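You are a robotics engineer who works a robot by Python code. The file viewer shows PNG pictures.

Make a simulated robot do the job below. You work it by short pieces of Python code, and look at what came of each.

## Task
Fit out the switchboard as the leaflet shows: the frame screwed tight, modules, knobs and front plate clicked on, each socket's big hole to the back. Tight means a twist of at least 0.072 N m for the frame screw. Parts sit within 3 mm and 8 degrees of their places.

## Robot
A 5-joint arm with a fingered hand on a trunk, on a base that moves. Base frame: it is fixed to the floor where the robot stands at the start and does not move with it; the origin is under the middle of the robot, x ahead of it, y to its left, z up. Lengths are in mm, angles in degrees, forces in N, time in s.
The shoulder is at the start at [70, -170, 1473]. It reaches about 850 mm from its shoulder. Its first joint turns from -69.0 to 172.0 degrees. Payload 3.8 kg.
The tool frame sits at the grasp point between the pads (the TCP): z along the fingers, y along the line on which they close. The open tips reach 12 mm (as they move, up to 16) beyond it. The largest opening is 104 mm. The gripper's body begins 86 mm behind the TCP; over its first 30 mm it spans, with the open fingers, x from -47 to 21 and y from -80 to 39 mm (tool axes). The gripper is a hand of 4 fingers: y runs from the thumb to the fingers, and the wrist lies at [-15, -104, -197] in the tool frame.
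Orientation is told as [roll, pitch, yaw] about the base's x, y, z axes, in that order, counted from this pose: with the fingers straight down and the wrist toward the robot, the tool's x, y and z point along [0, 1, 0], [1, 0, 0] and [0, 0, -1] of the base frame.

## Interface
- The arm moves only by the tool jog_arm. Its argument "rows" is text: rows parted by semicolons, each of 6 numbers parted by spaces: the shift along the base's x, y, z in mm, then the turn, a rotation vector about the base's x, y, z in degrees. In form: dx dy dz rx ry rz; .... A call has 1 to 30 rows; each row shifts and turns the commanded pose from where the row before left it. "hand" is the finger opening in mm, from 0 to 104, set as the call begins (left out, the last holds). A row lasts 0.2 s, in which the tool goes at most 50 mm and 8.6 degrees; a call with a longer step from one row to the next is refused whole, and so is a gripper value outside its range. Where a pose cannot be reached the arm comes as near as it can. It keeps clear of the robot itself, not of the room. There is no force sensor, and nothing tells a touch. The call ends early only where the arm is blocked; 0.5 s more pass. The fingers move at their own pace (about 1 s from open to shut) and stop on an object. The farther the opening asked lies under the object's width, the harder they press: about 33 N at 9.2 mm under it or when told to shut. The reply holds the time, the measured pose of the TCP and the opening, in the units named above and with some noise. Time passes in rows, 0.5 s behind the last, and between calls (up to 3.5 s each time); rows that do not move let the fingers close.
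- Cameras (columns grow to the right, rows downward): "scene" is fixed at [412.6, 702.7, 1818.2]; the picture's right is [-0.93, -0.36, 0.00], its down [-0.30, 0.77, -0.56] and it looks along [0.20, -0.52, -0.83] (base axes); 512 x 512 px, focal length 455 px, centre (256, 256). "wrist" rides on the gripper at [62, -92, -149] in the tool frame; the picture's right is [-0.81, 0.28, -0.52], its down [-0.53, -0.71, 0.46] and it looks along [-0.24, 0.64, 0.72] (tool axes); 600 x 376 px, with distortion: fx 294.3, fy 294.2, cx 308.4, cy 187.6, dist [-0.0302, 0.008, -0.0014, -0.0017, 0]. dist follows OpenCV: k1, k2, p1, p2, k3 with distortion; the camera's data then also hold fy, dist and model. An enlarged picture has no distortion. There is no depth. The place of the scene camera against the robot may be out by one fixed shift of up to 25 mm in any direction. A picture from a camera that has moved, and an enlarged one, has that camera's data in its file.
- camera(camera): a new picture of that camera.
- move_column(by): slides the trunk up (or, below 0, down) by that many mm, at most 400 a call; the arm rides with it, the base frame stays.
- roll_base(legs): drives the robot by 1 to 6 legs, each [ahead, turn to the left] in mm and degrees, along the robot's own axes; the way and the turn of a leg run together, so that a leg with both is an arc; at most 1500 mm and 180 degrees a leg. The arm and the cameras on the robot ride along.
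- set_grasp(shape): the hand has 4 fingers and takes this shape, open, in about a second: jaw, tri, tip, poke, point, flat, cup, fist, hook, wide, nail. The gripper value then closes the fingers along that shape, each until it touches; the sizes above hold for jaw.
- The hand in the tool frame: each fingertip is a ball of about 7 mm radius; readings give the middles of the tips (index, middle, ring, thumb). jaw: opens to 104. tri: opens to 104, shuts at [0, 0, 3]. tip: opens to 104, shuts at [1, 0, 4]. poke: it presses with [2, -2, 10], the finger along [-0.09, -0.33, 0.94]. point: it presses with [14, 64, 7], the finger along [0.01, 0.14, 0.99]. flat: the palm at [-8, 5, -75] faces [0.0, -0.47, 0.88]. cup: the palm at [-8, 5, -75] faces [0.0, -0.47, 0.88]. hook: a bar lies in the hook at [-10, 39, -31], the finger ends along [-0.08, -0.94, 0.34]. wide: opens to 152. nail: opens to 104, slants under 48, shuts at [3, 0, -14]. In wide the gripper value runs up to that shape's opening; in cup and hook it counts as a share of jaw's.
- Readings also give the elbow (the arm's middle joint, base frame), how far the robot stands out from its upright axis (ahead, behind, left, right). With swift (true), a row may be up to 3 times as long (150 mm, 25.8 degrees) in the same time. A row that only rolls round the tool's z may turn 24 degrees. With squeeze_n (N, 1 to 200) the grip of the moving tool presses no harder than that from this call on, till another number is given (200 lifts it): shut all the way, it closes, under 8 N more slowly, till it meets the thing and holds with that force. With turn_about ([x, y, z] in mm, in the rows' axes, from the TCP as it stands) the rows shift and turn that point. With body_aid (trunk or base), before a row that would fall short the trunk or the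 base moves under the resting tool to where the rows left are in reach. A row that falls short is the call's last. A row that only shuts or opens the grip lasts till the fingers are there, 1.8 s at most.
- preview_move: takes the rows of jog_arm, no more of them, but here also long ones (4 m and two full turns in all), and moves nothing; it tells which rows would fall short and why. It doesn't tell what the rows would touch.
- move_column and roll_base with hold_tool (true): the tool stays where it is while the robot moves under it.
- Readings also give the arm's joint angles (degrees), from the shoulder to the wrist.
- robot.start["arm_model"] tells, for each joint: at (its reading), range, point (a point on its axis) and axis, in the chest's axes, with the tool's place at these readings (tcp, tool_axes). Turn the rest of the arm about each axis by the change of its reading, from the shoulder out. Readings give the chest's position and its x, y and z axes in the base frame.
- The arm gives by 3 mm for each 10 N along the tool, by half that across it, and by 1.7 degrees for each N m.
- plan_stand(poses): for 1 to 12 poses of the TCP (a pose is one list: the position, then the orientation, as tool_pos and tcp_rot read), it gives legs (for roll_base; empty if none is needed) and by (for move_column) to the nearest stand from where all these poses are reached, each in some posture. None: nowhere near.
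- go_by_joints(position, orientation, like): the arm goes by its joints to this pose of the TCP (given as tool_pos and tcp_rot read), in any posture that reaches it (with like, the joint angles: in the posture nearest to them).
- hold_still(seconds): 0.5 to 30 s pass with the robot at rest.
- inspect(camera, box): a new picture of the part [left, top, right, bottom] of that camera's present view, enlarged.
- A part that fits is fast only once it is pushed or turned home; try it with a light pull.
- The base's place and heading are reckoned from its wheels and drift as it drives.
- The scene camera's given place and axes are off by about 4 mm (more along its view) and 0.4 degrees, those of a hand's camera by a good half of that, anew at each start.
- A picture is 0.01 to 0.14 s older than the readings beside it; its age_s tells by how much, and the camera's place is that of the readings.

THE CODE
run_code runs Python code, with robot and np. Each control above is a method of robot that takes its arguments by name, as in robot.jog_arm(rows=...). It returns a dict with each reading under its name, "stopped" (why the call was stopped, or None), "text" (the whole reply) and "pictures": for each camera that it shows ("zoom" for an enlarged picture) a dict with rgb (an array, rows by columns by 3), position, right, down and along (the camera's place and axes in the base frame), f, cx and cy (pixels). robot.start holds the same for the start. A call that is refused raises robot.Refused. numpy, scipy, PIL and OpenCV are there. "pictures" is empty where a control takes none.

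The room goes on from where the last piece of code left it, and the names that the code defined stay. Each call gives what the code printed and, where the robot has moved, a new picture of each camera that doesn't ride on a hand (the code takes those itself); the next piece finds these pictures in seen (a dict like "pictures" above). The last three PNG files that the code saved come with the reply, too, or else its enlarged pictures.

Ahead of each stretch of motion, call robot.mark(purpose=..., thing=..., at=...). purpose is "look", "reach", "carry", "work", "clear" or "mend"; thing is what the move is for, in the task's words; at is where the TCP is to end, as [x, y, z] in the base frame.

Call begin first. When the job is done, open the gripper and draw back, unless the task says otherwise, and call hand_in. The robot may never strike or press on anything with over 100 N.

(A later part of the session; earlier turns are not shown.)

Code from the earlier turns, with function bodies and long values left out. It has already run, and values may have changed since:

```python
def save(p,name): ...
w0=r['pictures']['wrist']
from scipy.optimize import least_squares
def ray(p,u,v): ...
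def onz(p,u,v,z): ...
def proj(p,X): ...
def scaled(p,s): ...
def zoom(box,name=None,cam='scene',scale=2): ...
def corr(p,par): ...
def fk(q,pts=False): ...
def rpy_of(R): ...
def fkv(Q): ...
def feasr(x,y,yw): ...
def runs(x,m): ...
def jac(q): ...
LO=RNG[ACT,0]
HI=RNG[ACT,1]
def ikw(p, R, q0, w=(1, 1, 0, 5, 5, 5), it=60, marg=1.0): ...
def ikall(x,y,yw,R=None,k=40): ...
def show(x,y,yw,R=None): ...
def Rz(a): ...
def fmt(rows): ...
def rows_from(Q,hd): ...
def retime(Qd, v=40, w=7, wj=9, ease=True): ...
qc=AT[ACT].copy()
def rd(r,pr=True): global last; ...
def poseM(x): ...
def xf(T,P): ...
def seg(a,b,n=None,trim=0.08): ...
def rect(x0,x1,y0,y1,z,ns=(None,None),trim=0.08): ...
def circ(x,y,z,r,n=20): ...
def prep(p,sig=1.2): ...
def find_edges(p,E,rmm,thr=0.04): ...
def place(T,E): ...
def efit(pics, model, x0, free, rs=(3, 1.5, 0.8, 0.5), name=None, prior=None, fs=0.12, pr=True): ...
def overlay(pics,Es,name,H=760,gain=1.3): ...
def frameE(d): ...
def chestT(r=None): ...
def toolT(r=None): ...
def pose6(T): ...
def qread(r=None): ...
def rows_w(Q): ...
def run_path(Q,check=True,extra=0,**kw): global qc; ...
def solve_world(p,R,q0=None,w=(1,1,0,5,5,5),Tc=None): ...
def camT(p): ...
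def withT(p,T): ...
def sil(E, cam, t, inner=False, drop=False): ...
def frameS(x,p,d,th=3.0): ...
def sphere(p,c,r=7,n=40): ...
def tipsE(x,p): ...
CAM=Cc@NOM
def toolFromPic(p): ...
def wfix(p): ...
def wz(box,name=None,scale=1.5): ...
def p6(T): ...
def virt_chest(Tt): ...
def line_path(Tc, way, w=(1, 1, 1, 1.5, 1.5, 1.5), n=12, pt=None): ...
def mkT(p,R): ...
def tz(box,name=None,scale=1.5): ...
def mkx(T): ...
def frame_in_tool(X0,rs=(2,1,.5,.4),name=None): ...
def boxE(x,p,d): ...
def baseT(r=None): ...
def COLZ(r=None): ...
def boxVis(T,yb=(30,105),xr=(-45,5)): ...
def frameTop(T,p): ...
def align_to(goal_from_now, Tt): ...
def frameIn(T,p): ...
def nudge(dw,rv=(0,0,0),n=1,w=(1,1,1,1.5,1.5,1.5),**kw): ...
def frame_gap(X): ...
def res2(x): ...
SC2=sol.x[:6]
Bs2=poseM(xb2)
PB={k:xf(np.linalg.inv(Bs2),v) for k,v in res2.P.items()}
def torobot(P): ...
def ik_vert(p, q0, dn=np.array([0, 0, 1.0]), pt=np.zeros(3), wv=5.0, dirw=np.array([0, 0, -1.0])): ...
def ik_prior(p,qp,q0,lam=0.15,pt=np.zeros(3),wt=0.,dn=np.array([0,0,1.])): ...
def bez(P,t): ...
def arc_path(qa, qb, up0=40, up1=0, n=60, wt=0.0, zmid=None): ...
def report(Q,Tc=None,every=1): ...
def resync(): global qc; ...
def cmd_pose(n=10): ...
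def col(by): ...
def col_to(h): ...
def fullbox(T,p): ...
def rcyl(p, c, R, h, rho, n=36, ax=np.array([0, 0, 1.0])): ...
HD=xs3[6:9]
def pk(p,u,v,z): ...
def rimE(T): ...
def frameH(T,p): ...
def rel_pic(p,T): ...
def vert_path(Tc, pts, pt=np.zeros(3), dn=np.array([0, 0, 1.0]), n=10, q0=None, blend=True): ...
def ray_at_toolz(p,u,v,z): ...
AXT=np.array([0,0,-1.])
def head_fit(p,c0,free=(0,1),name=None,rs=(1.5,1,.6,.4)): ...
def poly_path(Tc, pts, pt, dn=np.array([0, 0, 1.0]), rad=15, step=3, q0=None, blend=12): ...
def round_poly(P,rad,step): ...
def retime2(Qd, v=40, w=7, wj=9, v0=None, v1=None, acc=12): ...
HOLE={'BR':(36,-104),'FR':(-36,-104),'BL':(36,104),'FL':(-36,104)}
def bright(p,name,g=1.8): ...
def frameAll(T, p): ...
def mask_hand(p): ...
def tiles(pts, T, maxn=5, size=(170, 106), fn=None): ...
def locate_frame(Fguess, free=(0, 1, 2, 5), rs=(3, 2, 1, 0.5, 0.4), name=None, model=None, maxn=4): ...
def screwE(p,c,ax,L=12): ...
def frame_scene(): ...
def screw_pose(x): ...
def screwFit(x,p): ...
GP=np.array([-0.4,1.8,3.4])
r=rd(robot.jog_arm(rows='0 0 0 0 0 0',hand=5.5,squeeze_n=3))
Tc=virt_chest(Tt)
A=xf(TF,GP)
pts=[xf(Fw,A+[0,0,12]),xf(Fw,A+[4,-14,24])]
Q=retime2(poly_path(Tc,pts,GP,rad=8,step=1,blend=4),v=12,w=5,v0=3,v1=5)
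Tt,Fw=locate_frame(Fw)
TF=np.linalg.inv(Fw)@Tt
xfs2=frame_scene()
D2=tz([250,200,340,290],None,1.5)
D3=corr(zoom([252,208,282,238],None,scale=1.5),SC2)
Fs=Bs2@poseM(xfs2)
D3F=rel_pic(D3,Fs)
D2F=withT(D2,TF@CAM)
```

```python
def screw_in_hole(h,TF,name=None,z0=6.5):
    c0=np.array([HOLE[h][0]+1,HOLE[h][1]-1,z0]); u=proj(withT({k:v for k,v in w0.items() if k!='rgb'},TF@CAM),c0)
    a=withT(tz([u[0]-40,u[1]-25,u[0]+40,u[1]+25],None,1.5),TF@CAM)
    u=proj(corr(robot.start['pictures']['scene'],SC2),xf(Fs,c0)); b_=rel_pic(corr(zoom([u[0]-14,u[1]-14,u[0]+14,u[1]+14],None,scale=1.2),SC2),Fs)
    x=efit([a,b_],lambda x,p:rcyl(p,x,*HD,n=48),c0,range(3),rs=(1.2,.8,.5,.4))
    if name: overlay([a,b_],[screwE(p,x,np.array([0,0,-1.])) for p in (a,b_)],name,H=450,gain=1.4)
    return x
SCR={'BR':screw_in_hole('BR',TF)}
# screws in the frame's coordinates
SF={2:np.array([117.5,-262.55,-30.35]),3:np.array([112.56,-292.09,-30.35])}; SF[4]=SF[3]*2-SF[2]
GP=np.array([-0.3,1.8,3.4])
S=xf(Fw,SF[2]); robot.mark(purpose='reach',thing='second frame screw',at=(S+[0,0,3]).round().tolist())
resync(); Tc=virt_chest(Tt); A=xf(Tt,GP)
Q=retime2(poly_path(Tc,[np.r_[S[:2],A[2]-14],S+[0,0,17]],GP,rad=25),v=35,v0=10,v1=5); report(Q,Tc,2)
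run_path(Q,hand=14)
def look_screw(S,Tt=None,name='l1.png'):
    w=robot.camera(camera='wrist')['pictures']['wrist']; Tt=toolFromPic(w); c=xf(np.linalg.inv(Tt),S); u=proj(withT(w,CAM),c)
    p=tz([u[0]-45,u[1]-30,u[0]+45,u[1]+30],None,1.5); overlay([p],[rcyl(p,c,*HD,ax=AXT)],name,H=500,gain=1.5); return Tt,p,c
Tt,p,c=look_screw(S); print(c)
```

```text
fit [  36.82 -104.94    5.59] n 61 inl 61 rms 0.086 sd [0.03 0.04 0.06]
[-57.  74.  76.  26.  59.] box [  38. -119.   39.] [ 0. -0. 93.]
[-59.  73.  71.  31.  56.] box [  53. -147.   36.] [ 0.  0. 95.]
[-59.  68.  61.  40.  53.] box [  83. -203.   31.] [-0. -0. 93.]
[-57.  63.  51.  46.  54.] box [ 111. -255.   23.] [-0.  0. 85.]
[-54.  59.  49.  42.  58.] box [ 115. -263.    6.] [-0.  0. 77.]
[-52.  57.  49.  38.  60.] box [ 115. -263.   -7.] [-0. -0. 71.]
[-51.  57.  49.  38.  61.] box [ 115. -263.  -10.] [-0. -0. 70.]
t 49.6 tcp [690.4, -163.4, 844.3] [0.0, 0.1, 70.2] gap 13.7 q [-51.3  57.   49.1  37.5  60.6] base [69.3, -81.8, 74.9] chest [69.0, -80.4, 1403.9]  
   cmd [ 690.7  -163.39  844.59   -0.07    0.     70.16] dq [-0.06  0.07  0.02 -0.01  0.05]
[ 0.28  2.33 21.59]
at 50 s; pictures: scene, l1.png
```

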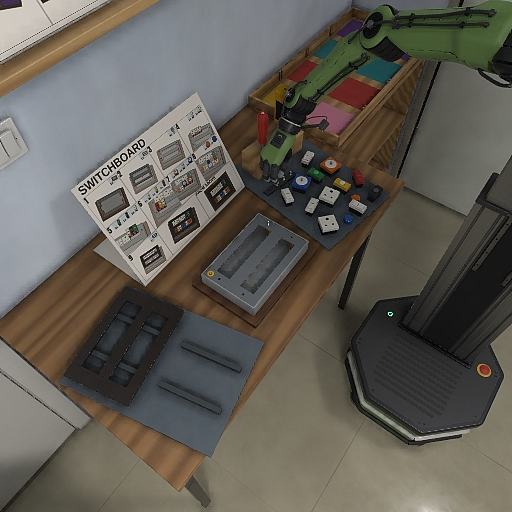

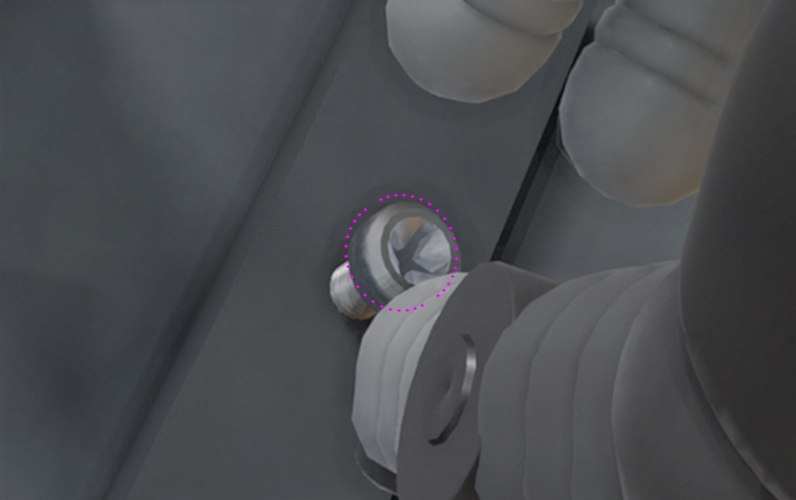

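```python
def go_screw(Tt,p,c):
    c=efit([p],lambda x,p:rcyl(p,x,*HD,n=48,ax=AXT),c,[0,1],rs=(1.2,.8,.5,.4)); S=xf(Tt,c)
    resync(); Tc=virt_chest(Tt)
    Q=retime2(vert_path(Tc,[S+[0,0,10],S+[0,0,5],S],GP),v=8,w=4,v0=4,v1=2.5)
    run_path(Q)
    C1=tz([275,215,335,265],None,1.5); c=head_fit(C1,GP.copy()); return S,c
S,c=go_screw(Tt,p,c)
assert np.abs(c-GP).max()<1.3
r=rd(robot.jog_arm(rows='0 0 0 0 0 0',hand=3.5,squeeze_n=3)); print(r['fingertips'])
C2=tz([275,215,335,265],None,1.5); overlay([C2],[screwE(C2,c,np.array([0,0,1.]))],'l1.png',H=565,gain=1.5)
```

```text
fit [-0.22  1.79 21.59] n 35 inl 35 rms 0.090 sd [0.04 0.05]
t 50.7 tcp [690.0, -163.5, 826.7] [-0.2, 0.0, 62.9] gap 13.7 q [-48.5  54.3  48.8  32.4  63.5] base [69.3, -81.8, 74.9] chest [68.6, -80.3, 1404.0]  
   cmd [ 690.52 -163.31  827.02   -0.14    0.04   62.87] dq [-0.1   0.1   0.16 -0.02  0.12]
fit [-0.16  1.85  3.4 ] n 37 inl 37 rms 0.085 sd [0.05 0.07]
t 51.4 tcp [690.2, -162.0, 826.5] [-0.2, -0.1, 62.9] gap 8.2 q [-48.4  54.2  48.7  32.4  63.4] base [69.3, -81.8, 74.9] chest [68.9, -80.1, 1403.8]  
[[8.9, 8.8, 4.2], [-8.3, 10.0, 2.8], [-25.9, -6.9, -57.1], [1.3, -8.4, 1.6]]
at 52 s; pictures: scene, l1.png
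```

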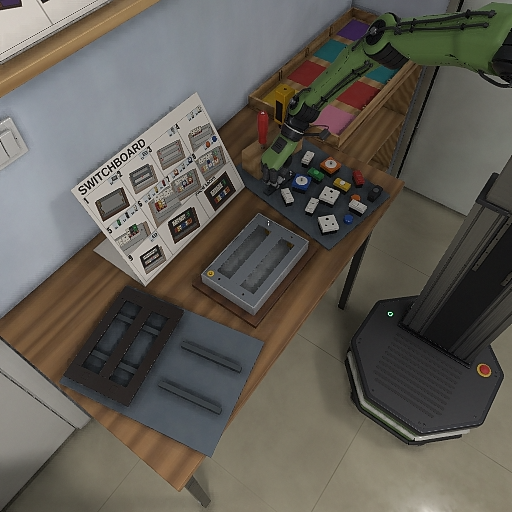

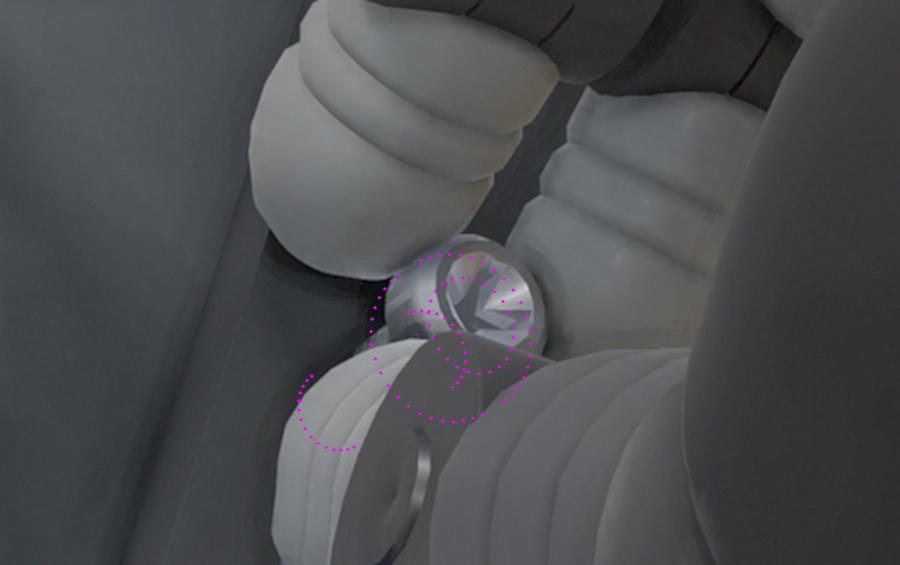

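```python
def carry_screw(h,Tt,lift=52,dcol=0):
    global Fw
    H=xf(Fw,[HOLE[h][0]+.7,HOLE[h][1]-.7,0]); robot.mark(purpose='carry',thing='frame screw',at=(H+[0,0,14]).round().tolist())
    resync(); Tc=virt_chest(Tt); A=xf(Tt,GP)
    Q=retime2(poly_path(Tc,[A+[0,0,lift],H+[0,0,26],H+[0,0,21]],GP,rad=22),v=35,v0=6,v1=5); report(Q,Tc,3)
    run_path(Q); print(last['fingertips'])
Tt=toolFromPic(robot.camera(camera='wrist')['pictures']['wrist'])
carry_screw('FR',Tt,56)
def see_held(h,TF,c,ax=np.array([0,0,1.])):
    C2=tz([275,215,335,265],None,1.5); u=proj(corr(robot.start['pictures']['scene'],SC2),xf(Fs@TF,c+10*ax))
    D3=rel_pic(corr(zoom([u[0]-9,u[1]-9,u[0]+9,u[1]+9],None,scale=1.2),SC2),Fs@TF)
    overlay([C2,D3],[screwE(p,c,ax) for p in (C2,D3)],'l1.png',H=565,gain=1.6); return C2,D3
Tt,Fw=locate_frame(Fw); TF=np.linalg.inv(Fw)@Tt; print(xf(TF,GP))
C2,D3=see_held('FR',TF,c)
```

```text
[-48.  54.  49.  32.  63.] box [ 115. -264.  -27.] [-0. -0. 63.]
[-51.  57.  49.  38.  61.] box [ 115. -265.   -8.] [-0. -0. 70.]
[-58.  64.  52.  46.  53.] box [ 106. -255.   26.] [-0.  0. 87.]
[-62.  71.  71.  36.  48.] box [  39. -184.   29.] [ -0.  -0. 102.]
[-60.  74.  86.  18.  54.] box [ -20. -123.   30.] [-0.  0. 99.]
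[-57.  71.  92.   8.  59.] box [ -37. -106.   27.] [-0.  0. 90.]
[-57.  71.  92.   6.  59.] box [ -37. -106.   25.] [-0. -0. 89.]
t 55.3 tcp [584.3, 27.9, 878.2] [-0.1, 0.3, 88.7] gap 2.9 q [-56.9  70.5  92.1   6.6  59. ] base [69.3, -81.8, 74.9] chest [69.0, -80.4, 1403.7]  
   cmd [582.32  28.5  878.27   0.03   0.1   88.63] dq [-0.05 -0.07 -0.22  0.15 -0.24]
[[8.9, 8.8, 4.2], [-8.8, 8.2, 3.9], [-25.1, -6.7, -59.1], [-0.6, -8.2, 2.5]]
fit [ 0.59 -1.28  0.9   0.    0.    0.02] n 36 inl 36 rms 0.082 sd [0.04 0.12 0.16 0.03]
[ -33.94 -104.44   20.33]
at 55 s; pictures: scene, l1.png
```

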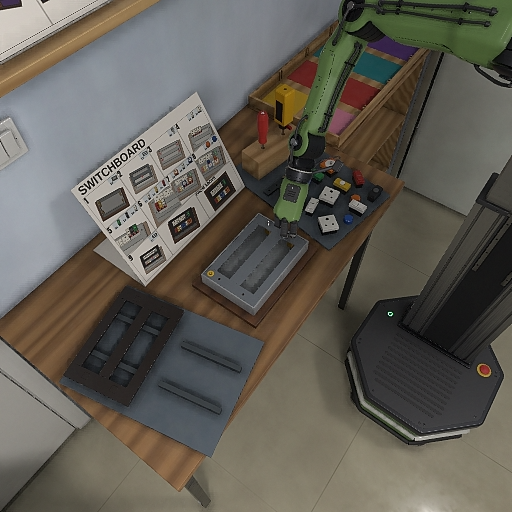

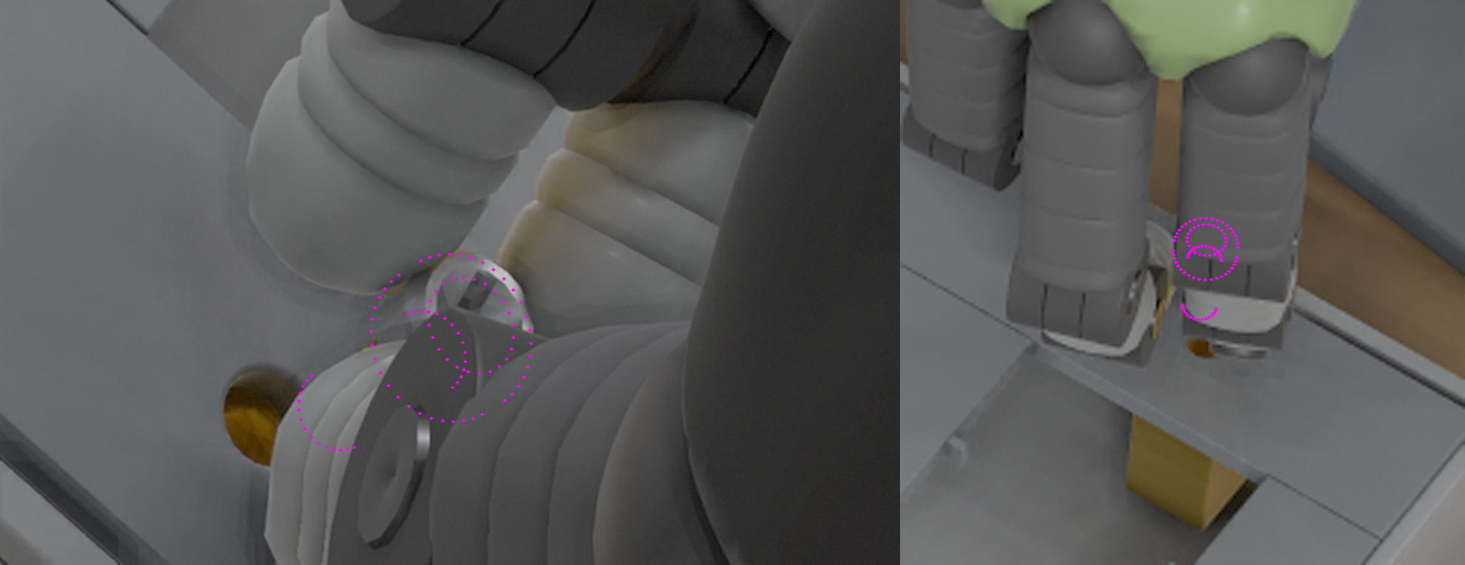

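```python
BINF=np.linalg.inv(poseM(xfs2))
def frameBox(T,p):
    cam=xf(np.linalg.inv(T@BINF),p['position'])
    E=sil(rect(-80,80,-120,120,0,(30,50),.03),cam,0,False,True); E=E[E[:,2]<1e4]
    E2=[seg((-74,-116,0),(74,-116,0),40)] if cam[1]<-120 else []
    return np.vstack([frameIn(T,p),place(T@BINF,E)]+[place(T,e) for e in E2[:0]])
Tt,Fw=locate_frame(Fw,model=frameBox,name='l2.png'); TF=np.linalg.inv(Fw)@Tt; print(xf(TF,GP))
C2=tz([265,225,325,275],None,1.5); C2F=withT(C2,TF@CAM)
overlay([C2F],[circ(-36,-104,0,3.08,30)],'l1.png',H=565)
save(scaled(robot.camera(camera='wrist')['pictures']['wrist'],1.5),'l3.png')
```

```text
fit [-0.28 -0.67  0.92  0.    0.    0.06] n 121 inl 120 rms 0.092 sd [0.02 0.06 0.05 0.01]
[ -33.77 -103.73   19.4 ]
at 55 s; pictures: l2.png, l1.png, l3.png
```

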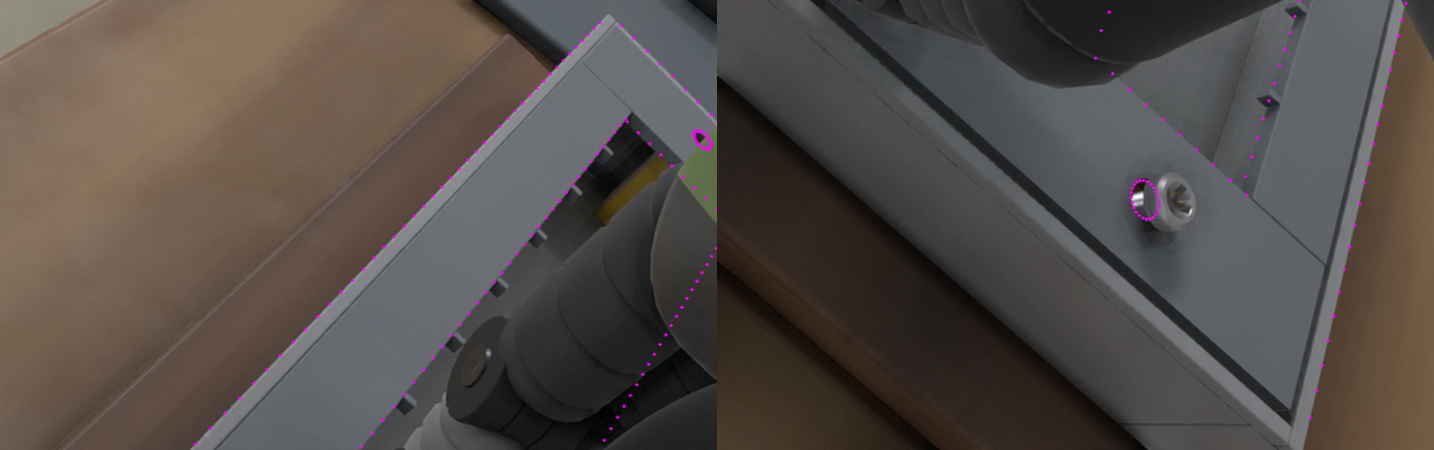

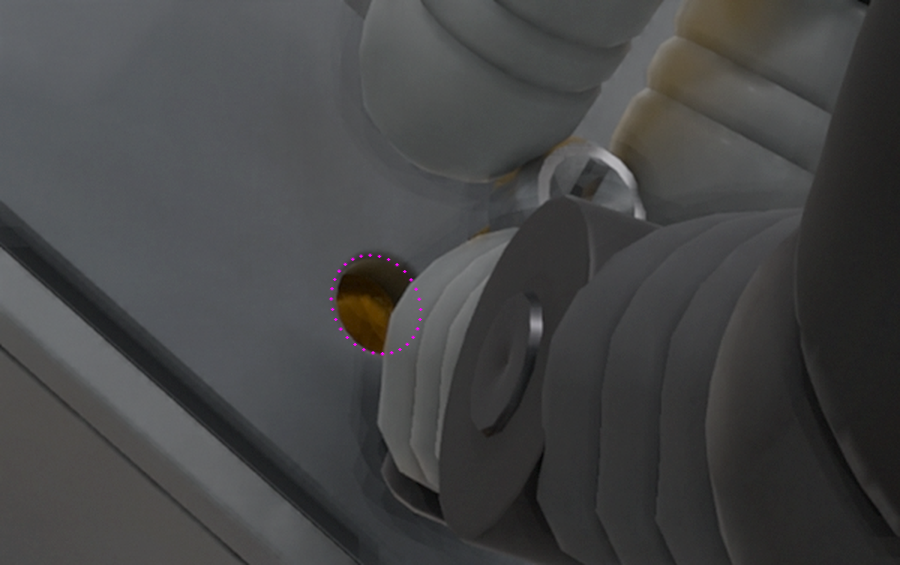

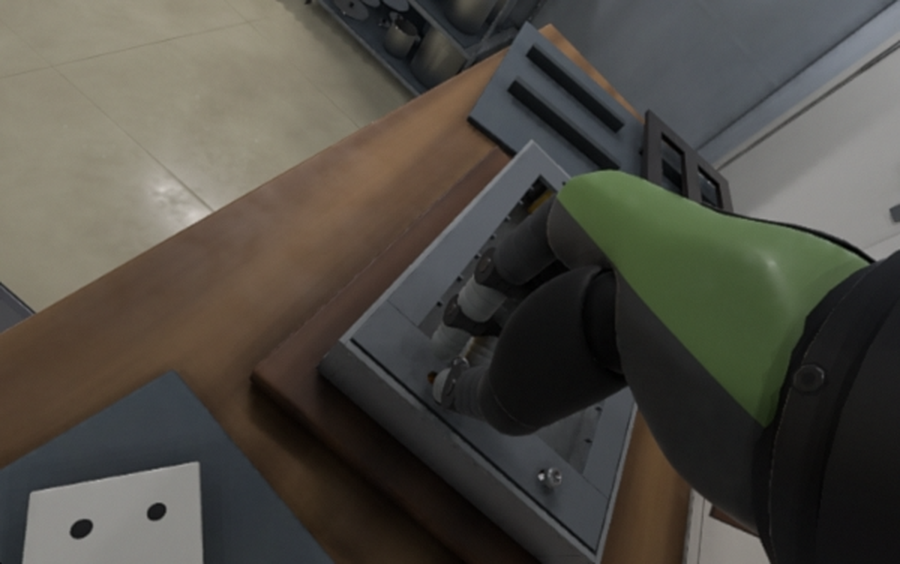

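```python
def insert_screw(h,Tt,Fw,TIP,off=(.6,-.6)):
    resync(); Tc=virt_chest(Tt); hx,hy=HOLE[h][0]+off[0],HOLE[h][1]+off[1]
    pts=[xf(Fw,[hx,hy,2.5]),xf(Fw,[hx,hy,-3.4])]
    Q=retime2(poly_path(Tc,pts,TIP,rad=1.5,step=.7,blend=3),v=3.5,w=2.5,v0=2.5,v1=2)
    run_path(Q); print(last['fingertips'])
    Tt,Fw=locate_frame(Fw,model=frameBox); TF=np.linalg.inv(Fw)@Tt; print('tip in frame',xf(TF,TIP))
    C2=tz([275,215,335,265],None,1.5); overlay([C2],[screwE(C2,TIP-[0,0,14.2],np.array([0,0,1.]))],'l1.png',H=450,gain=1.5)
    return Tt,Fw,TF
TIP=np.array([-0.3,1.9,17.6])
Tt,Fw,TF=insert_screw('FR',Tt,Fw,TIP)
```

```text
t 56.6 tcp [582.2, 26.9, 868.7] [-0.1, 0.1, 82.2] gap 3.1 q [-55.1  66.9  93.2   1.5  60.8] base [69.3, -81.8, 74.9] chest [68.8, -80.5, 1403.7]  
   cmd [581.09  26.53 869.14  -0.1   -0.1   82.42] dq [-0.02  0.1   0.19 -0.39  0.21]
[[8.9, 8.8, 4.2], [-8.8, 8.2, 3.9], [-24.2, -7.0, -58.0], [0.3, -8.3, 1.5]]
fit [ 0.17  1.47 -0.4   0.    0.   -0.29] n 94 inl 91 rms 0.112 sd [0.03 0.08 0.06 0.02]
tip in frame [ -35.48 -104.76   -3.33]
at 57 s; pictures: scene, l1.png
```

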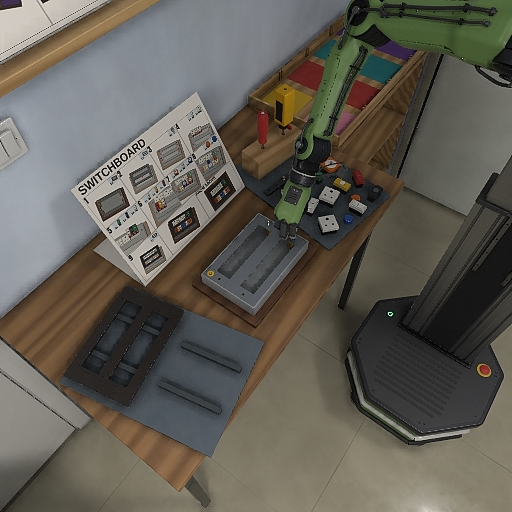

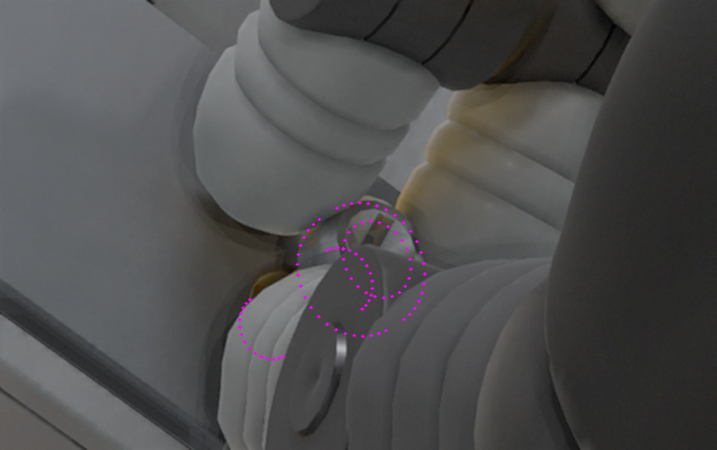

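```python
r=rd(robot.jog_arm(rows='0 0 0 0 0 0',hand=8)); print(r['fingertips'])
C2=withT(tz([275,215,335,265],None,1.5),TF@CAM); overlay([C2],[screwE(C2,np.array([-35.1,-105,5.6]),np.array([0,0,-1.]))],'l1.png',H=450,gain=1.5)
```

```text
t 57.7 tcp [582.2, 27.0, 868.7] [-0.1, 0.1, 82.2] gap 6.6 q [-55.1  66.8  93.2   1.5  60.8] base [69.3, -81.8, 74.9] chest [69.0, -80.4, 1403.7]  
[[9.8, 10.9, 3.5], [-8.1, 11.5, 3.6], [-24.9, -6.3, -57.1], [0.1, -10.5, 3.4]]
at 58 s; pictures: scene, l1.png
```

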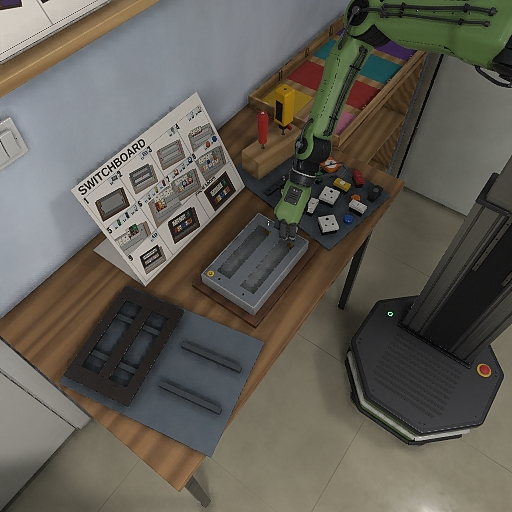

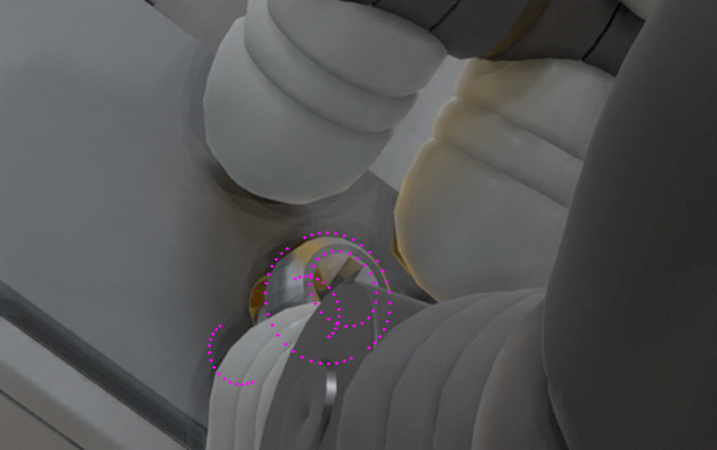

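```python
dz_=rel_pic(corr(zoom([232,80,322,170],'l1.png'),SC2),Fs)
PF={k:xf(np.linalg.inv(Fs)@Bs2,v) for k,v in PB.items()}
def zat(p,u,v,xy):
    o,d=ray(p,u,v); t=np.dot(np.array(xy[:2])-o[:2],d[:2])/np.dot(d[:2],d[:2]); return o+t*d
print(PF['hY'],PF['hR'],PF['s2'],PF['blkc'])
print('holes',onz(dz_,581,616,25),onz(dz_,352,773,25))
for n,u,xy in [('red top',(349,372),PF['hR']),('yel top',(604,101),PF['hY'])]: print(n,zat(dz_,*u,xy))
zt=zat(dz_,604,101,PF['hY'])[2]
print([onz(dz_,*u,zt-2) for u in [(490,118),(603,190),(716,112),(605,40)]])
c=onz(dz_,603,190,zt-2); print('body bottom',zat(dz_,590,530,c))
print('block',[onz(dz_,*u,25) for u in [(110,808),(302,945),(813,584)]])
```

```text
[ 185.88 -391.31   26.26] [ 200.47 -307.98   25.62] [ 116.93 -260.49  -26.67] [ 143.57 -436.9    26.18]
holes [ 186.46 -392.32   25.  ] [ 200.61 -308.76   25.  ]
red top [ 202.1  -306.84  150.45]
yel top [ 187.78 -390.14  181.93]
[array([ 207.47, -371.24,  179.93]), array([ 170.71, -364.58,  179.93]), array([ 165.41, -404.66,  179.93]), array([ 202.22, -412.2 ,  179.93])]
body bottom [ 168.97 -365.65   80.09]
block [array([ 242.97, -262.1 ,   25.  ]), array([ 174.85, -251.22,   25.  ]), array([ 143.97, -438.62,   25.  ])]
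at 58 s; pictures: l1.png
```

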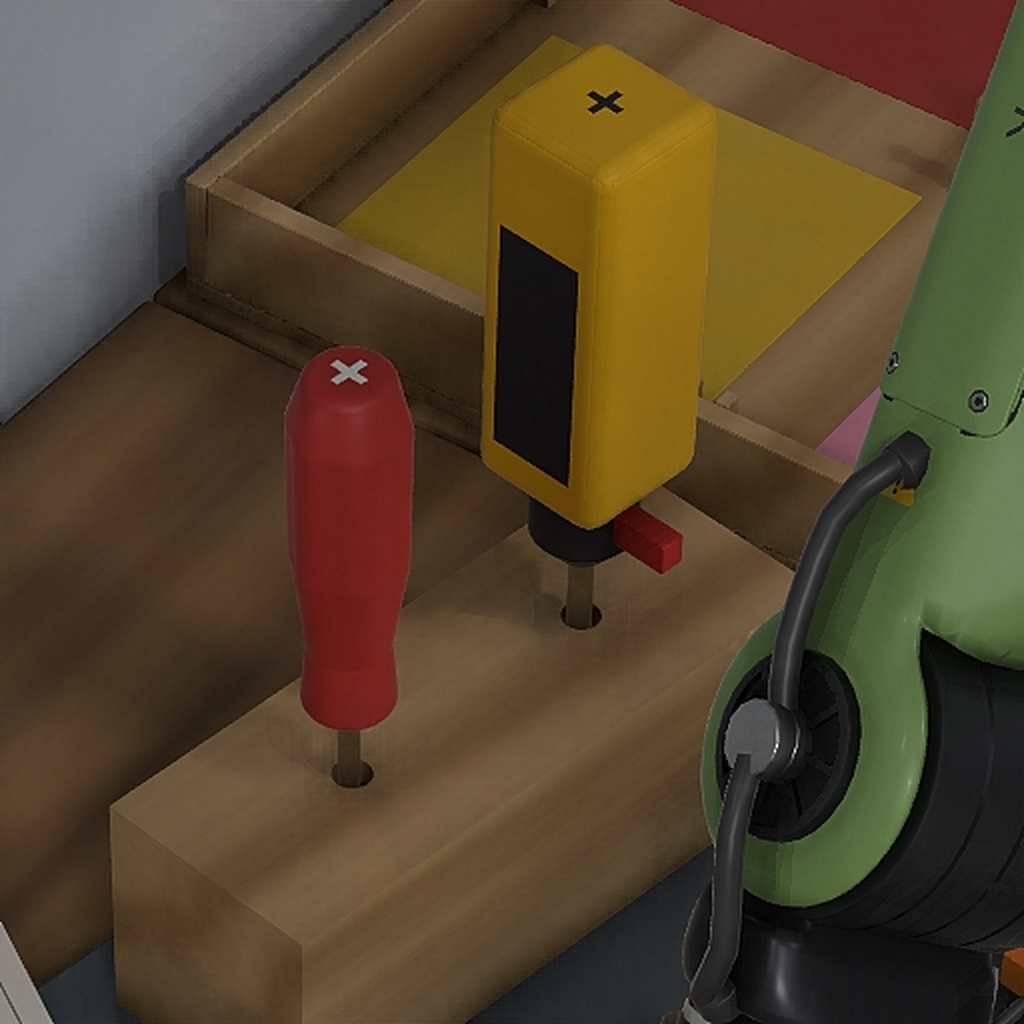

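```python
a=np.asarray(robot.start['pictures']['scene']['rgb']).astype(float); b_=np.asarray(robot.camera(camera='scene')['pictures']['scene']['rgb']).astype(float)
def yel(im): 
    m=np.clip((im[80:130,268:300,0]-im[80:130,268:300,2]-40)/40,0,1); J,I=np.meshgrid(np.arange(32),np.arange(50)); m=m[:24]; return (m*J[:24]).sum()/m.sum(),(m*I[:24]).sum()/m.sum()
print(yel(a),yel(b_))
# obstacles in the frame's coordinates: boxes (centre, half sizes, yaw)
OBS={'block':([193.6,-350,-10],[35,95,36],-9.4),'yellow':([186.3,-391,131],[20,21,52],-9.4),'chuck':([180,-390,62],[22,12,18],-9.4),'red':([200.7,-308,92],[15,15,60],0),
     'box':([0,0,-20],[80,120,20],0),'leaf':([215,0,30],[22,215,80],0),'leaf2':([270,0,130],[35,215,110],0),'table':([100,0,-100],[285,505,54],0)}
def dist_box(P,o):
    c,h,yw=o; L=np.abs((P-np.array(c))@Rz(yw))-np.array(h); return np.linalg.norm(np.maximum(L,0),axis=1)+np.minimum(L.max(1),0)
def body(q,Tc,gap=14):
    T,J=fk(q,True); T=Tc@T; J=xf(Tc,np.array(J)); g=gap/2+7; S=[]
    def cap(a,b,r,n=5):
        for t in np.linspace(0,1,n): S.append(np.r_[np.array(a)*(1-t)+np.array(b)*t,r])
    for x in(9,-9): cap(xf(T,[x,g,3]),xf(T,[x,g*.6+28,-35]),8); cap(xf(T,[x,g*.6+28,-35]),xf(T,[x,25,-75]),10)
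    cap(xf(T,[-28,35,-45]),xf(T,[-32,22,-75]),10)
    cap(xf(T,[0,-g,3]),xf(T,[0,-g*.8-18,-45]),9); cap(xf(T,[0,-g*.8-18,-45]),xf(T,[0,-45,-95]),17)
    for x in(0,-26): cap(xf(T,[x,18,-90]),xf(T,[x,-55,-140]),22)
    cap(xf(T,[-15,-70,-155]),J[3],45); cap(J[3],J[2],58,8); cap(xf(T,[62,-92,-149]),xf(T,[60,-100,-165]),25,2)
    return np.array(S)
def clearance(Q,Tc,Fw,gap=14,skip=(),pr=True):
    out={}
    for q in Q:
        S=body(q,np.linalg.inv(Fw)@Tc,gap)
        for k,o in OBS.items():
            if k in skip: continue
            out[k]=min(out.get(k,1e9),float((dist_box(S[:,:3],o)-S[:,3]).min()))
    if pr: print({k:round(v) for k,v in out.items()})
    return out
resync(); Tc=virt_chest(Tt)
for i in (2,3,4):
  for H in (1404,1425,1445,1465):
    T2=Tc.copy(); T2[2,3]+=H-1404; Qq=[ik_vert(xf(np.linalg.inv(T2),xf(Fw,SF[i]+[0,0,dz])),np.array([-45,52,45,32,64.]),pt=GP)[0] for dz in (0,20,50)]
    print(i,H,[round(rpy_of((T2@fk(q))[:3,:3])[2]) for q in Qq],end=' '); clearance(Qq,T2,Fw,skip=('table','box','leaf','leaf2'))
```

```text
(np.float64(16.5898526711746), np.float64(13.752272625498186)) (np.float64(16.505816378551234), np.float64(14.048106780367986))
2 1404 [64, 72, 84] {'block': 15, 'yellow': -14, 'chuck': 30, 'red': 6}
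2 1425 [55, 63, 75] {'block': 11, 'yellow': -5, 'chuck': 37, 'red': 16}
2 1445 [48, 55, 67] {'block': 8, 'yellow': 6, 'chuck': 45, 'red': 24}
2 1465 [40, 48, 59] {'block': 5, 'yellow': 19, 'chuck': 53, 'red': 26}
3 1404 [67, 75, 86] {'block': 16, 'yellow': -18, 'chuck': 21, 'red': 19}
3 1425 [59, 66, 78] {'block': 12, 'yellow': -8, 'chuck': 28, 'red': 23}
3 1445 [51, 59, 70] {'block': 9, 'yellow': 2, 'chuck': 36, 'red': 22}
3 1465 [44, 51, 63] {'block': 6, 'yellow': 14, 'chuck': 40, 'red': 21}
4 1404 [69, 76, 88] {'block': 17, 'yellow': -18, 'chuck': 18, 'red': 29}
4 1425 [61, 68, 79] {'block': 13, 'yellow': -8, 'chuck': 21, 'red': 27}
4 1445 [54, 61, 72] {'block': 10, 'yellow': 2, 'chuck': 23, 'red': 26}
4 1465 [46, 54, 65] {'block': 7, 'yellow': 12, 'chuck': 25, 'red': 26}
at 58 s; pictures: none, as the robot has not moved
```

```python
T2=Tc.copy(); T2[2,3]+=1465-1404
S=xf(Fw,SF[3])
qh=ik_vert(xf(np.linalg.inv(T2),S+[0,0,17]),np.array([-42,50,45,28,66.]),pt=GP)[0]
Qa=retime2(np.linspace(qc,qh,60),v=35,v0=10,v1=6); report(Qa,T2,2); clearance(Qa,T2,Fw)
qg=ik_vert(xf(np.linalg.inv(T2),S),qh,pt=GP)[0]
for h in ('BL','FL'):
    H=xf(Fw,[*HOLE[h],0]); Qb=poly_path(T2,[S+[0,0,52],H+[0,0,30],H+[0,0,10]],GP,rad=22,q0=qg); print(np.abs(np.diff(Qb,axis=0)).max()); report(Qb,T2,14); clearance(Qb,T2,Fw)
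```

```text
[-55.  67.  93.   2.  61.] box [ -37. -106.   77.] [-0. -0. 82.]
[-54.  65.  88.   4.  61.] box [ -11. -116.   67.] [-1. -0. 79.]
[-51.  60.  76.  10.  62.] box [  38. -145.   48.] [-1. -1. 72.]
[-47.  55.  63.  17.  63.] box [  80. -192.   27.] [-1. -1. 64.]
[-44.  51.  52.  24.  64.] box [ 102. -241.    9.] [-1. -1. 57.]
[-42.  48.  44.  28.  64.] box [ 108. -276.   -3.] [-0. -0. 52.]
[-41.  46.  40.  30.  65.] box [ 109. -294.   -8.] [ 0. -0. 50.]
{'block': 11, 'yellow': 26, 'chuck': 45, 'red': 21, 'box': 37, 'leaf': 41, 'leaf2': 81, 'table': 24}
poly_path residual 14.223827638869203
6.936139946986836
[-38.  44.  37.  27.  66.] box [ 109. -293.  -25.] [ 0. -0. 44.]
[-46.  50.  44.  33.  62.] box [ 109. -292.   13.] [ 0. -0. 58.]
[-49.  53.  51.  31.  62.] box [ 103. -261.   27.] [-0. -0. 64.]
[-48.  55.  58.  22.  66.] box [  95. -220.   28.] [-0. -0. 61.]
[-47.  56.  66.  10.  72.] box [  87. -179.   29.] [-0. -0. 55.]
[-43.  55.  78. -18.  89.] box [  79. -138.   30.] [ 0. -0. 31.]
[-36.  52.  81. -29.  88.] box [  68. -100.   31.] [ 0. -2. 24.]
[-13.  40.  76. -68. 101.] box [ 60. -52.  27.] [  0.  -3. -18.]
[  2.  36.  65. -80. 106.] box [ 55. -12.  32.] [ -0.  -0. -37.]
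[ -2.  37.  70. -64.  85.] box [48. 27. 33.] [ 0.  0. -7.]
[  3.  35.  66. -57.  73.] box [40. 68. 34.] [0. 0. 4.]
[  9.  33.  59. -50.  63.] box [ 33. 104.  27.] [ 0.  0. 12.]
[  9.  32.  55. -46.  61.] box [ 33. 104.  15.] [ 0.  0. 14.]
{'block': 6, 'yellow': 16, 'chuck': 40, 'red': 21, 'box': 1, 'leaf': 42, 'leaf2': 83, 'table': 7}
poly_path residual 4.879311411806536
6.5556604501834705
[-38.  44.  37.  27.  66.] box [ 109. -293.  -25.] [ 0. -0. 44.]
[-46.  50.  44.  34.  62.] box [ 109. -292.   13.] [ 0. -0. 58.]
[-49.  53.  51.  31.  61.] box [  98. -263.   27.] [ 0. -0. 65.]
[-49.  55.  60.  23.  63.] box [  83. -224.   28.] [-0. -0. 65.]
[-49.  56.  67.  13.  66.] box [  69. -184.   29.] [-0. -0. 62.]
[-46.  56.  76.  -1.  73.] box [  54. -145.   30.] [-0. -0. 53.]
[-39.  51.  86. -32.  88.] box [  38. -106.   31.] [ 0. -0. 26.]
[-22.  41.  87. -65.  98.] box [ 23. -65.  30.] [ 0. -1. -7.]
[-17.  39.  86. -62.  88.] box [  9. -26.  32.] [0. 0. 1.]
[-13.  37.  84. -58.  77.] box [-5. 13. 33.] [ 0.  0. 11.]
[ -7.  34.  81. -56.  67.] box [-20.  52.  34.] [ 0.  0. 17.]
[ -1.  31.  76. -53.  58.] box [-35.  94.  34.] [ 0.  0. 23.]
[  2.  29.  70. -47.  53.] box [-39. 104.  15.] [ 0.  0. 27.]
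{'block': 6, 'yellow': 16, 'chuck': 40, 'red': 21, 'box': 1, 'leaf': 51, 'leaf2': 90, 'table': 7}
at 58 s; pictures: none, as the robot has not moved
```

```python
def smooth_path(qa,qb,Tc,floor,n=24,wt=0.02,pt=np.zeros(3),lam=1.0):
    # smooth joint path from qa to qb; tool point stays above floor(t) (world z); tilt is kept small
    ts=np.linspace(0,1,n+1); Bm=np.array([np.sin(np.pi*k*ts) for k in (1,2,3)]).T; L=qa+np.outer(ts,qb-qa); fl=np.array([floor(t) for t in ts]) if callable(floor) else floor+0*ts
    def mk(x): return L+Bm@x.reshape(3,5)
    def f(x):
        Q=mk(x); R,P,_=fkv(Q); P=xf(Tc,P+R@pt); tl=np.degrees((Tc[:3,:3]@R)[:,:2,2])
        return np.r_[lam*(x.reshape(3,5)*np.array([1,2,3])[:,None]).ravel()*.25,2*np.maximum(fl-P[:,2],0),wt*10*tl.ravel(),5*np.maximum(LO+2-Q,0).ravel(),5*np.maximum(Q-HI+2,0).ravel(),0.15*np.diff(P,2,axis=0).ravel()]
    x=least_squares(f,np.zeros(15)).x; ts=np.linspace(0,1,81); return qa+np.outer(ts,qb-qa)+np.array([np.sin(np.pi*k*ts) for k in (1,2,3)]).T@x.reshape(3,5)
ql=ik_vert(xf(np.linalg.inv(T2),S+[0,0,40]),qg,pt=GP)[0]
for h,q0 in (('BL',[9,33,59,-50,63]),('FL',[-1,31,76,-53,58])):
    H=xf(Fw,[*HOLE[h],0]); qe=ik_vert(xf(np.linalg.inv(T2),H+[0,0,22]),np.array(q0,float),pt=GP)[0]
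    Qb=smooth_path(ql,qe,T2,lambda t:Fw[2,3]+min(10+200*t,30,22+60*(1-t)),pt=GP); report(Qb,T2,8); clearance(Qb,T2,Fw)
```

```text
[-46.  50.  43.  34.  62.] box [ 109. -294.   15.] [ 0. -0. 59.]
[-45.  54.  47.  29.  67.] box [ 136. -245.   35.] [-1. -1. 58.]
[-43.  57.  51.  22.  70.] box [ 151. -200.   47.] [-2. -3. 55.]
[-40.  57.  55.  13.  73.] box [ 155. -159.   49.] [-3. -5. 50.]
[-34.  55.  58.   3.  74.] box [ 152. -120.   43.] [-3. -7. 43.]
[-27.  52.  60.  -8.  74.] box [144. -78.  36.] [-2. -9. 35.]
[-19.  48.  62. -19.  73.] box [134. -34.  35.] [ -1. -10.  28.]
[-12.  45.  62. -28.  71.] box [122.   7.  37.] [ -1. -10.  22.]
[ -4.  42.  61. -36.  69.] box [104.  42.  38.] [-0. -8. 17.]
[  2.  37.  60. -43.  66.] box [75. 73. 34.] [-0. -5. 14.]
[  9.  33.  59. -50.  63.] box [ 33. 104.  27.] [ 0. -0. 12.]
{'block': 20, 'yellow': 13, 'chuck': 57, 'red': 15, 'box': 13, 'leaf': -11, 'leaf2': 31, 'table': 47}
[-46.  50.  43.  34.  62.] box [ 109. -294.   15.] [ 0. -0. 59.]
[-46.  55.  49.  28.  66.] box [ 129. -240.   35.] [-1. -1. 59.]
[-45.  58.  54.  21.  69.] box [ 136. -192.   47.] [-2. -2. 58.]
[-42.  58.  60.  12.  71.] box [ 131. -150.   48.] [-3. -4. 55.]
[-37.  56.  65.   2.  71.] box [ 117. -110.   42.] [-3. -6. 49.]
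[-31.  52.  69.  -9.  71.] box [ 99. -69.  36.] [-2. -8. 43.]
[-25.  48.  72. -19.  69.] box [ 80. -27.  35.] [-2. -9. 37.]
[-18.  44.  74. -29.  66.] box [61. 13. 37.] [-1. -9. 33.]
[-11.  40.  74. -37.  63.] box [37. 47. 38.] [-1. -7. 29.]
[ -5.  35.  74. -44.  59.] box [ 5. 76. 33.] [-0. -4. 27.]
[  1.  30.  73. -51.  55.] box [-39. 104.  27.] [ 0. -0. 25.]
{'block': 27, 'yellow': 15, 'chuck': 57, 'red': 21, 'box': 13, 'leaf': 10, 'leaf2': 49, 'table': 47}
at 58 s; pictures: none, as the robot has not moved
```

```python
def smooth_path(qa,qb,Tc,floor,n=24,wt=0.02,pt=np.zeros(3),lam=1.0,wl=0.25,K=4):
    ts=np.linspace(0,1,n+1); ks=np.arange(1,K+1); Bm=np.sin(np.pi*np.outer(ts,ks)); L=qa+np.outer(ts,qb-qa)
    A=xf(Tc@fk(qa),pt); B_=xf(Tc@fk(qb),pt); d=(B_-A)[:2]; Ld=np.linalg.norm(d); d=d/max(Ld,1e-6); nrm=np.array([-d[1],d[0]])
    def f(x):
        Q=L+Bm@x.reshape(K,5); R,P,_=fkv(Q); P=xf(Tc,P+R@pt); tl=np.degrees((Tc[:3,:3]@R)[:,:2,2])
        fl=np.array([floor(t) for t in ts]) if callable(floor) else floor+0*ts; u=(P[:,:2]-A[:2])@d
        return np.r_[lam*(x.reshape(K,5)*ks[:,None]).ravel()*.25,2*np.maximum(fl-P[:,2],0),wt*10*tl.ravel(),5*np.maximum(LO+2-Q,0).ravel(),5*np.maximum(Q-HI+2,0).ravel(),0.3*np.diff(P,2,axis=0).ravel(),wl*((P[:,:2]-A[:2])@nrm),wl*np.maximum(-u,0),wl*np.maximum(u-Ld,0)]
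    x=least_squares(f,np.zeros(5*K)).x; ts=np.linspace(0,1,81); return qa+np.outer(ts,qb-qa)+np.sin(np.pi*np.outer(ts,ks))@x.reshape(K,5)
for h,q0 in (('BL',[9,33,59,-50,63]),):
    H=xf(Fw,[*HOLE[h],0]); qe=ik_vert(xf(np.linalg.inv(T2),H+[0,0,22]),np.array(q0,float),pt=GP)[0]
    Qb=smooth_path(ql,qe,T2,lambda t:Fw[2,3]+min(10+200*t,30,22+60*(1-t)),pt=GP); report(Qb,T2,8); clearance(Qb,T2,Fw)
robot.mark(purpose='clear',thing='second frame screw',at=(Tt[:3,3]+[0,0,61]).round().tolist())
col_to(1465)
Tt,Fw=locate_frame(Fw,model=frameBox); TF=np.linalg.inv(Fw)@Tt
SCR['FR']=screw_in_hole('FR',TF)
def to_screw(i,Tt,q0=(-42,50,45,28,66.)):
    S=xf(Fw,SF[i]); robot.mark(purpose='reach',thing='frame screw',at=(S+[0,0,3]).round().tolist())
    resync(); Tc=virt_chest(Tt); z0=xf(Tt,GP)[2]
    qh=ik_vert(xf(np.linalg.inv(Tc),S+[0,0,17]),np.array(q0),pt=GP)[0]
    Q=retime2(smooth_path(qc,qh,Tc,lambda t:min(z0+200*t,Fw[2,3]+28,S[2]+17+130*(1-t)),pt=GP),v=35,v0=10,v1=6); cl=clearance(Q,Tc,Fw); report(Q,Tc,3); assert min(cl.values())>3
    run_path(Q,hand=14); return look_screw(S)
Tt,p,c=to_screw(3,Tt)
```

```text
[-46.  50.  43.  34.  62.] box [ 109. -294.   15.] [ 0. -0. 59.]
[-48.  55.  52.  31.  64.] box [ 103. -243.   34.] [ 1. -1. 64.]
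[-48.  57.  60.  24.  65.] box [  90. -193.   41.] [ 1. -2. 65.]
[-44.  57.  66.  13.  67.] box [  81. -145.   39.] [-0. -4. 61.]
[-39.  54.  71.   1.  67.] box [  73. -100.   36.] [-1. -6. 55.]
[-33.  51.  74.  -9.  68.] box [ 65. -59.  35.] [-1. -8. 48.]
[-25.  47.  75. -19.  67.] box [ 56. -19.  35.] [-0. -9. 41.]
[-17.  43.  74. -29.  66.] box [49. 21. 36.] [ 0. -9. 33.]
[ -8.  39.  72. -38.  65.] box [42. 57. 36.] [ 1. -7. 25.]
[  1.  35.  66. -46.  64.] box [37. 85. 33.] [ 1. -4. 18.]
[  9.  33.  59. -50.  63.] box [ 33. 104.  27.] [ 0. -0. 12.]
{'block': 29, 'yellow': 16, 'chuck': 57, 'red': 23, 'box': 13, 'leaf': 39, 'leaf2': 79, 'table': 47}
t 59.0 tcp [581.6, 27.2, 929.8] [-0.2, 0.0, 82.2] gap 7.6 q [-55.   66.6  93.2   1.5  60.5] base [69.3, -81.8, 74.9] chest [69.1, -80.1, 1465.4]  
fit [ 0.68  0.13 -0.66  0.    0.    0.02] n 137 inl 129 rms 0.093 sd [0.02 0.04 0.05 0.02]
fit [ -35.15 -104.84    5.5 ] n 54 inl 54 rms 0.094 sd [0.03 0.03 0.07]
{'block': 11, 'yellow': 26, 'chuck': 45, 'red': 21, 'box': 45, 'leaf': 58, 'leaf2': 92, 'table': 24}
[-55.  67.  93.   2.  60.] box [ -37. -106.   76.] [-0. -0. 82.]
[-55.  63.  83.  10.  59.] box [  -3. -149.   55.] [ 1.  0. 79.]
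[-54.  57.  65.  25.  60.] box [  58. -226.   36.] [ 1.  1. 73.]
[-46.  49.  48.  29.  63.] box [  97. -277.    5.] [ 1.  0. 57.]
[-41.  47.  40.  29.  65.] box [ 110. -293.   -9.] [ 0. -0. 50.]
t 61.9 tcp [676.4, -190.0, 844.9] [0.3, 0.2, 50.2] gap 13.0 q [-41.8  46.7  40.8  29.4  65.1] base [69.3, -81.8, 74.9] chest [69.1, -80.8, 1463.0]  
   cmd [ 677.04 -191.02  843.18    0.02    0.     50.35] dq [-0.35  0.17  0.35 -0.09  0.38]
at 62 s; pictures: scene, l1.png
```

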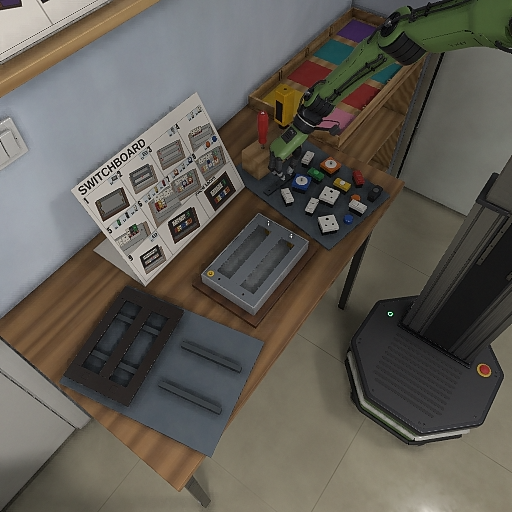

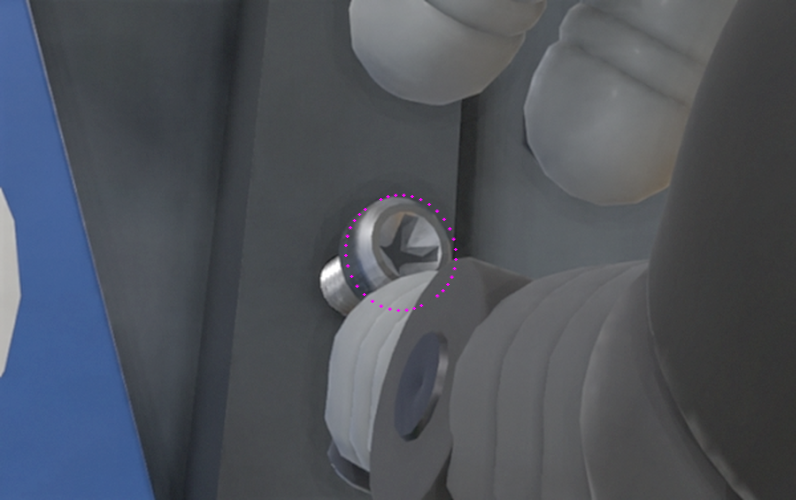

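```python
GP=np.array([-0.3,2.3,3.4])
S,c=go_screw(Tt,p,c)
assert np.abs(c-GP).max()<1.3
r=rd(robot.jog_arm(rows='0 0 0 0 0 0',hand=3.5,squeeze_n=3)); print(r['fingertips'])
C2=tz([275,215,335,265],None,1.5); overlay([C2],[screwE(C2,c,np.array([0,0,1.]))],'l2.png',H=450,gain=1.5)
def carry_left(h,q0):
    Tt=toolFromPic(robot.camera(camera='wrist')['pictures']['wrist']); resync(); Tc=virt_chest(Tt); A=xf(Tt,GP)
    H=xf(Fw,[HOLE[h][0]+.7,HOLE[h][1]-.7,0]); robot.mark(purpose='carry',thing='frame screw',at=(H+[0,0,14]).round().tolist())
    Q1=poly_path(Tc,[A+[0,0,32]],GP)
    qe=ik_vert(xf(np.linalg.inv(Tc),H+[0,0,22]),np.array(q0,float),pt=GP)[0]
    Q2=smooth_path(Q1[-1],qe,Tc,lambda t:Fw[2,3]+min(2+220*t,30,22+60*(1-t)),pt=GP)
    Q=retime2(np.vstack([Q1,Q2[1:]]),v=35,v0=6,v1=5); cl=clearance(Q,Tc,Fw); assert min(cl.values())>3
    run_path(Q); print(last['fingertips'])
carry_left('BL',[9,33,59,-50,63])
Tt,Fw=locate_frame(Fw,model=frameBox,name='l3.png'); TF=np.linalg.inv(Fw)@Tt; print(xf(TF,GP))
C2,D3=see_held('BL',TF,c)
```

```text
fit [-1.64  2.73 20.5 ] n 36 inl 36 rms 0.088 sd [0.04 0.05]
t 63.3 tcp [679.1, -191.0, 828.0] [-0.4, 0.1, 44.7] gap 13.0 q [-38.   44.4  37.7  26.4  66.2] base [69.3, -81.8, 74.9] chest [69.1, -80.8, 1462.9]  
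   cmd [ 677.74 -191.83  826.89   -0.14    0.02   44.4 ] dq [-0.19  0.1   0.36 -0.25 -0.1 ]
fit [0.73 1.61 3.4 ] n 38 inl 38 rms 0.064 sd [0.04 0.05]
t 64.2 tcp [679.0, -190.8, 827.9] [-0.4, 0.1, 44.7] gap 6.2 q [-38.   44.4  37.7  26.4  66.2] base [69.3, -81.8, 74.9] chest [69.1, -80.8, 1462.9]  
[[9.1, 7.3, 2.7], [-8.0, 9.2, 3.2], [-25.2, -6.8, -58.0], [-0.4, -9.0, 1.2]]
{'block': 7, 'yellow': 18, 'chuck': 40, 'red': 21, 'box': 13, 'leaf': 39, 'leaf2': 79, 'table': 7}
t 68.7 tcp [703.6, 212.9, 880.3] [0.2, -0.2, 11.6] gap 5.0 q [  8.4  33.1  59.  -50.   63.5] base [69.3, -81.8, 74.9] chest [69.1, -80.7, 1462.9]  
   cmd [702.28 212.02 879.65   0.01   0.02  11.33] dq [-0.25  0.14  0.24  0.4   0.09]
[[8.3, 7.5, 4.0], [-8.0, 9.2, 3.2], [-24.7, -6.2, -60.3], [-0.4, -9.0, 1.2]]
fit [ 0.53 -0.34 -0.05  0.    0.    0.05] n 100 inl 100 rms 0.054 sd [0.1  0.02 0.13 0.04]
[ 38.16 104.25  22.25]
at 69 s; pictures: scene, l2.png, l3.png, l1.png
```

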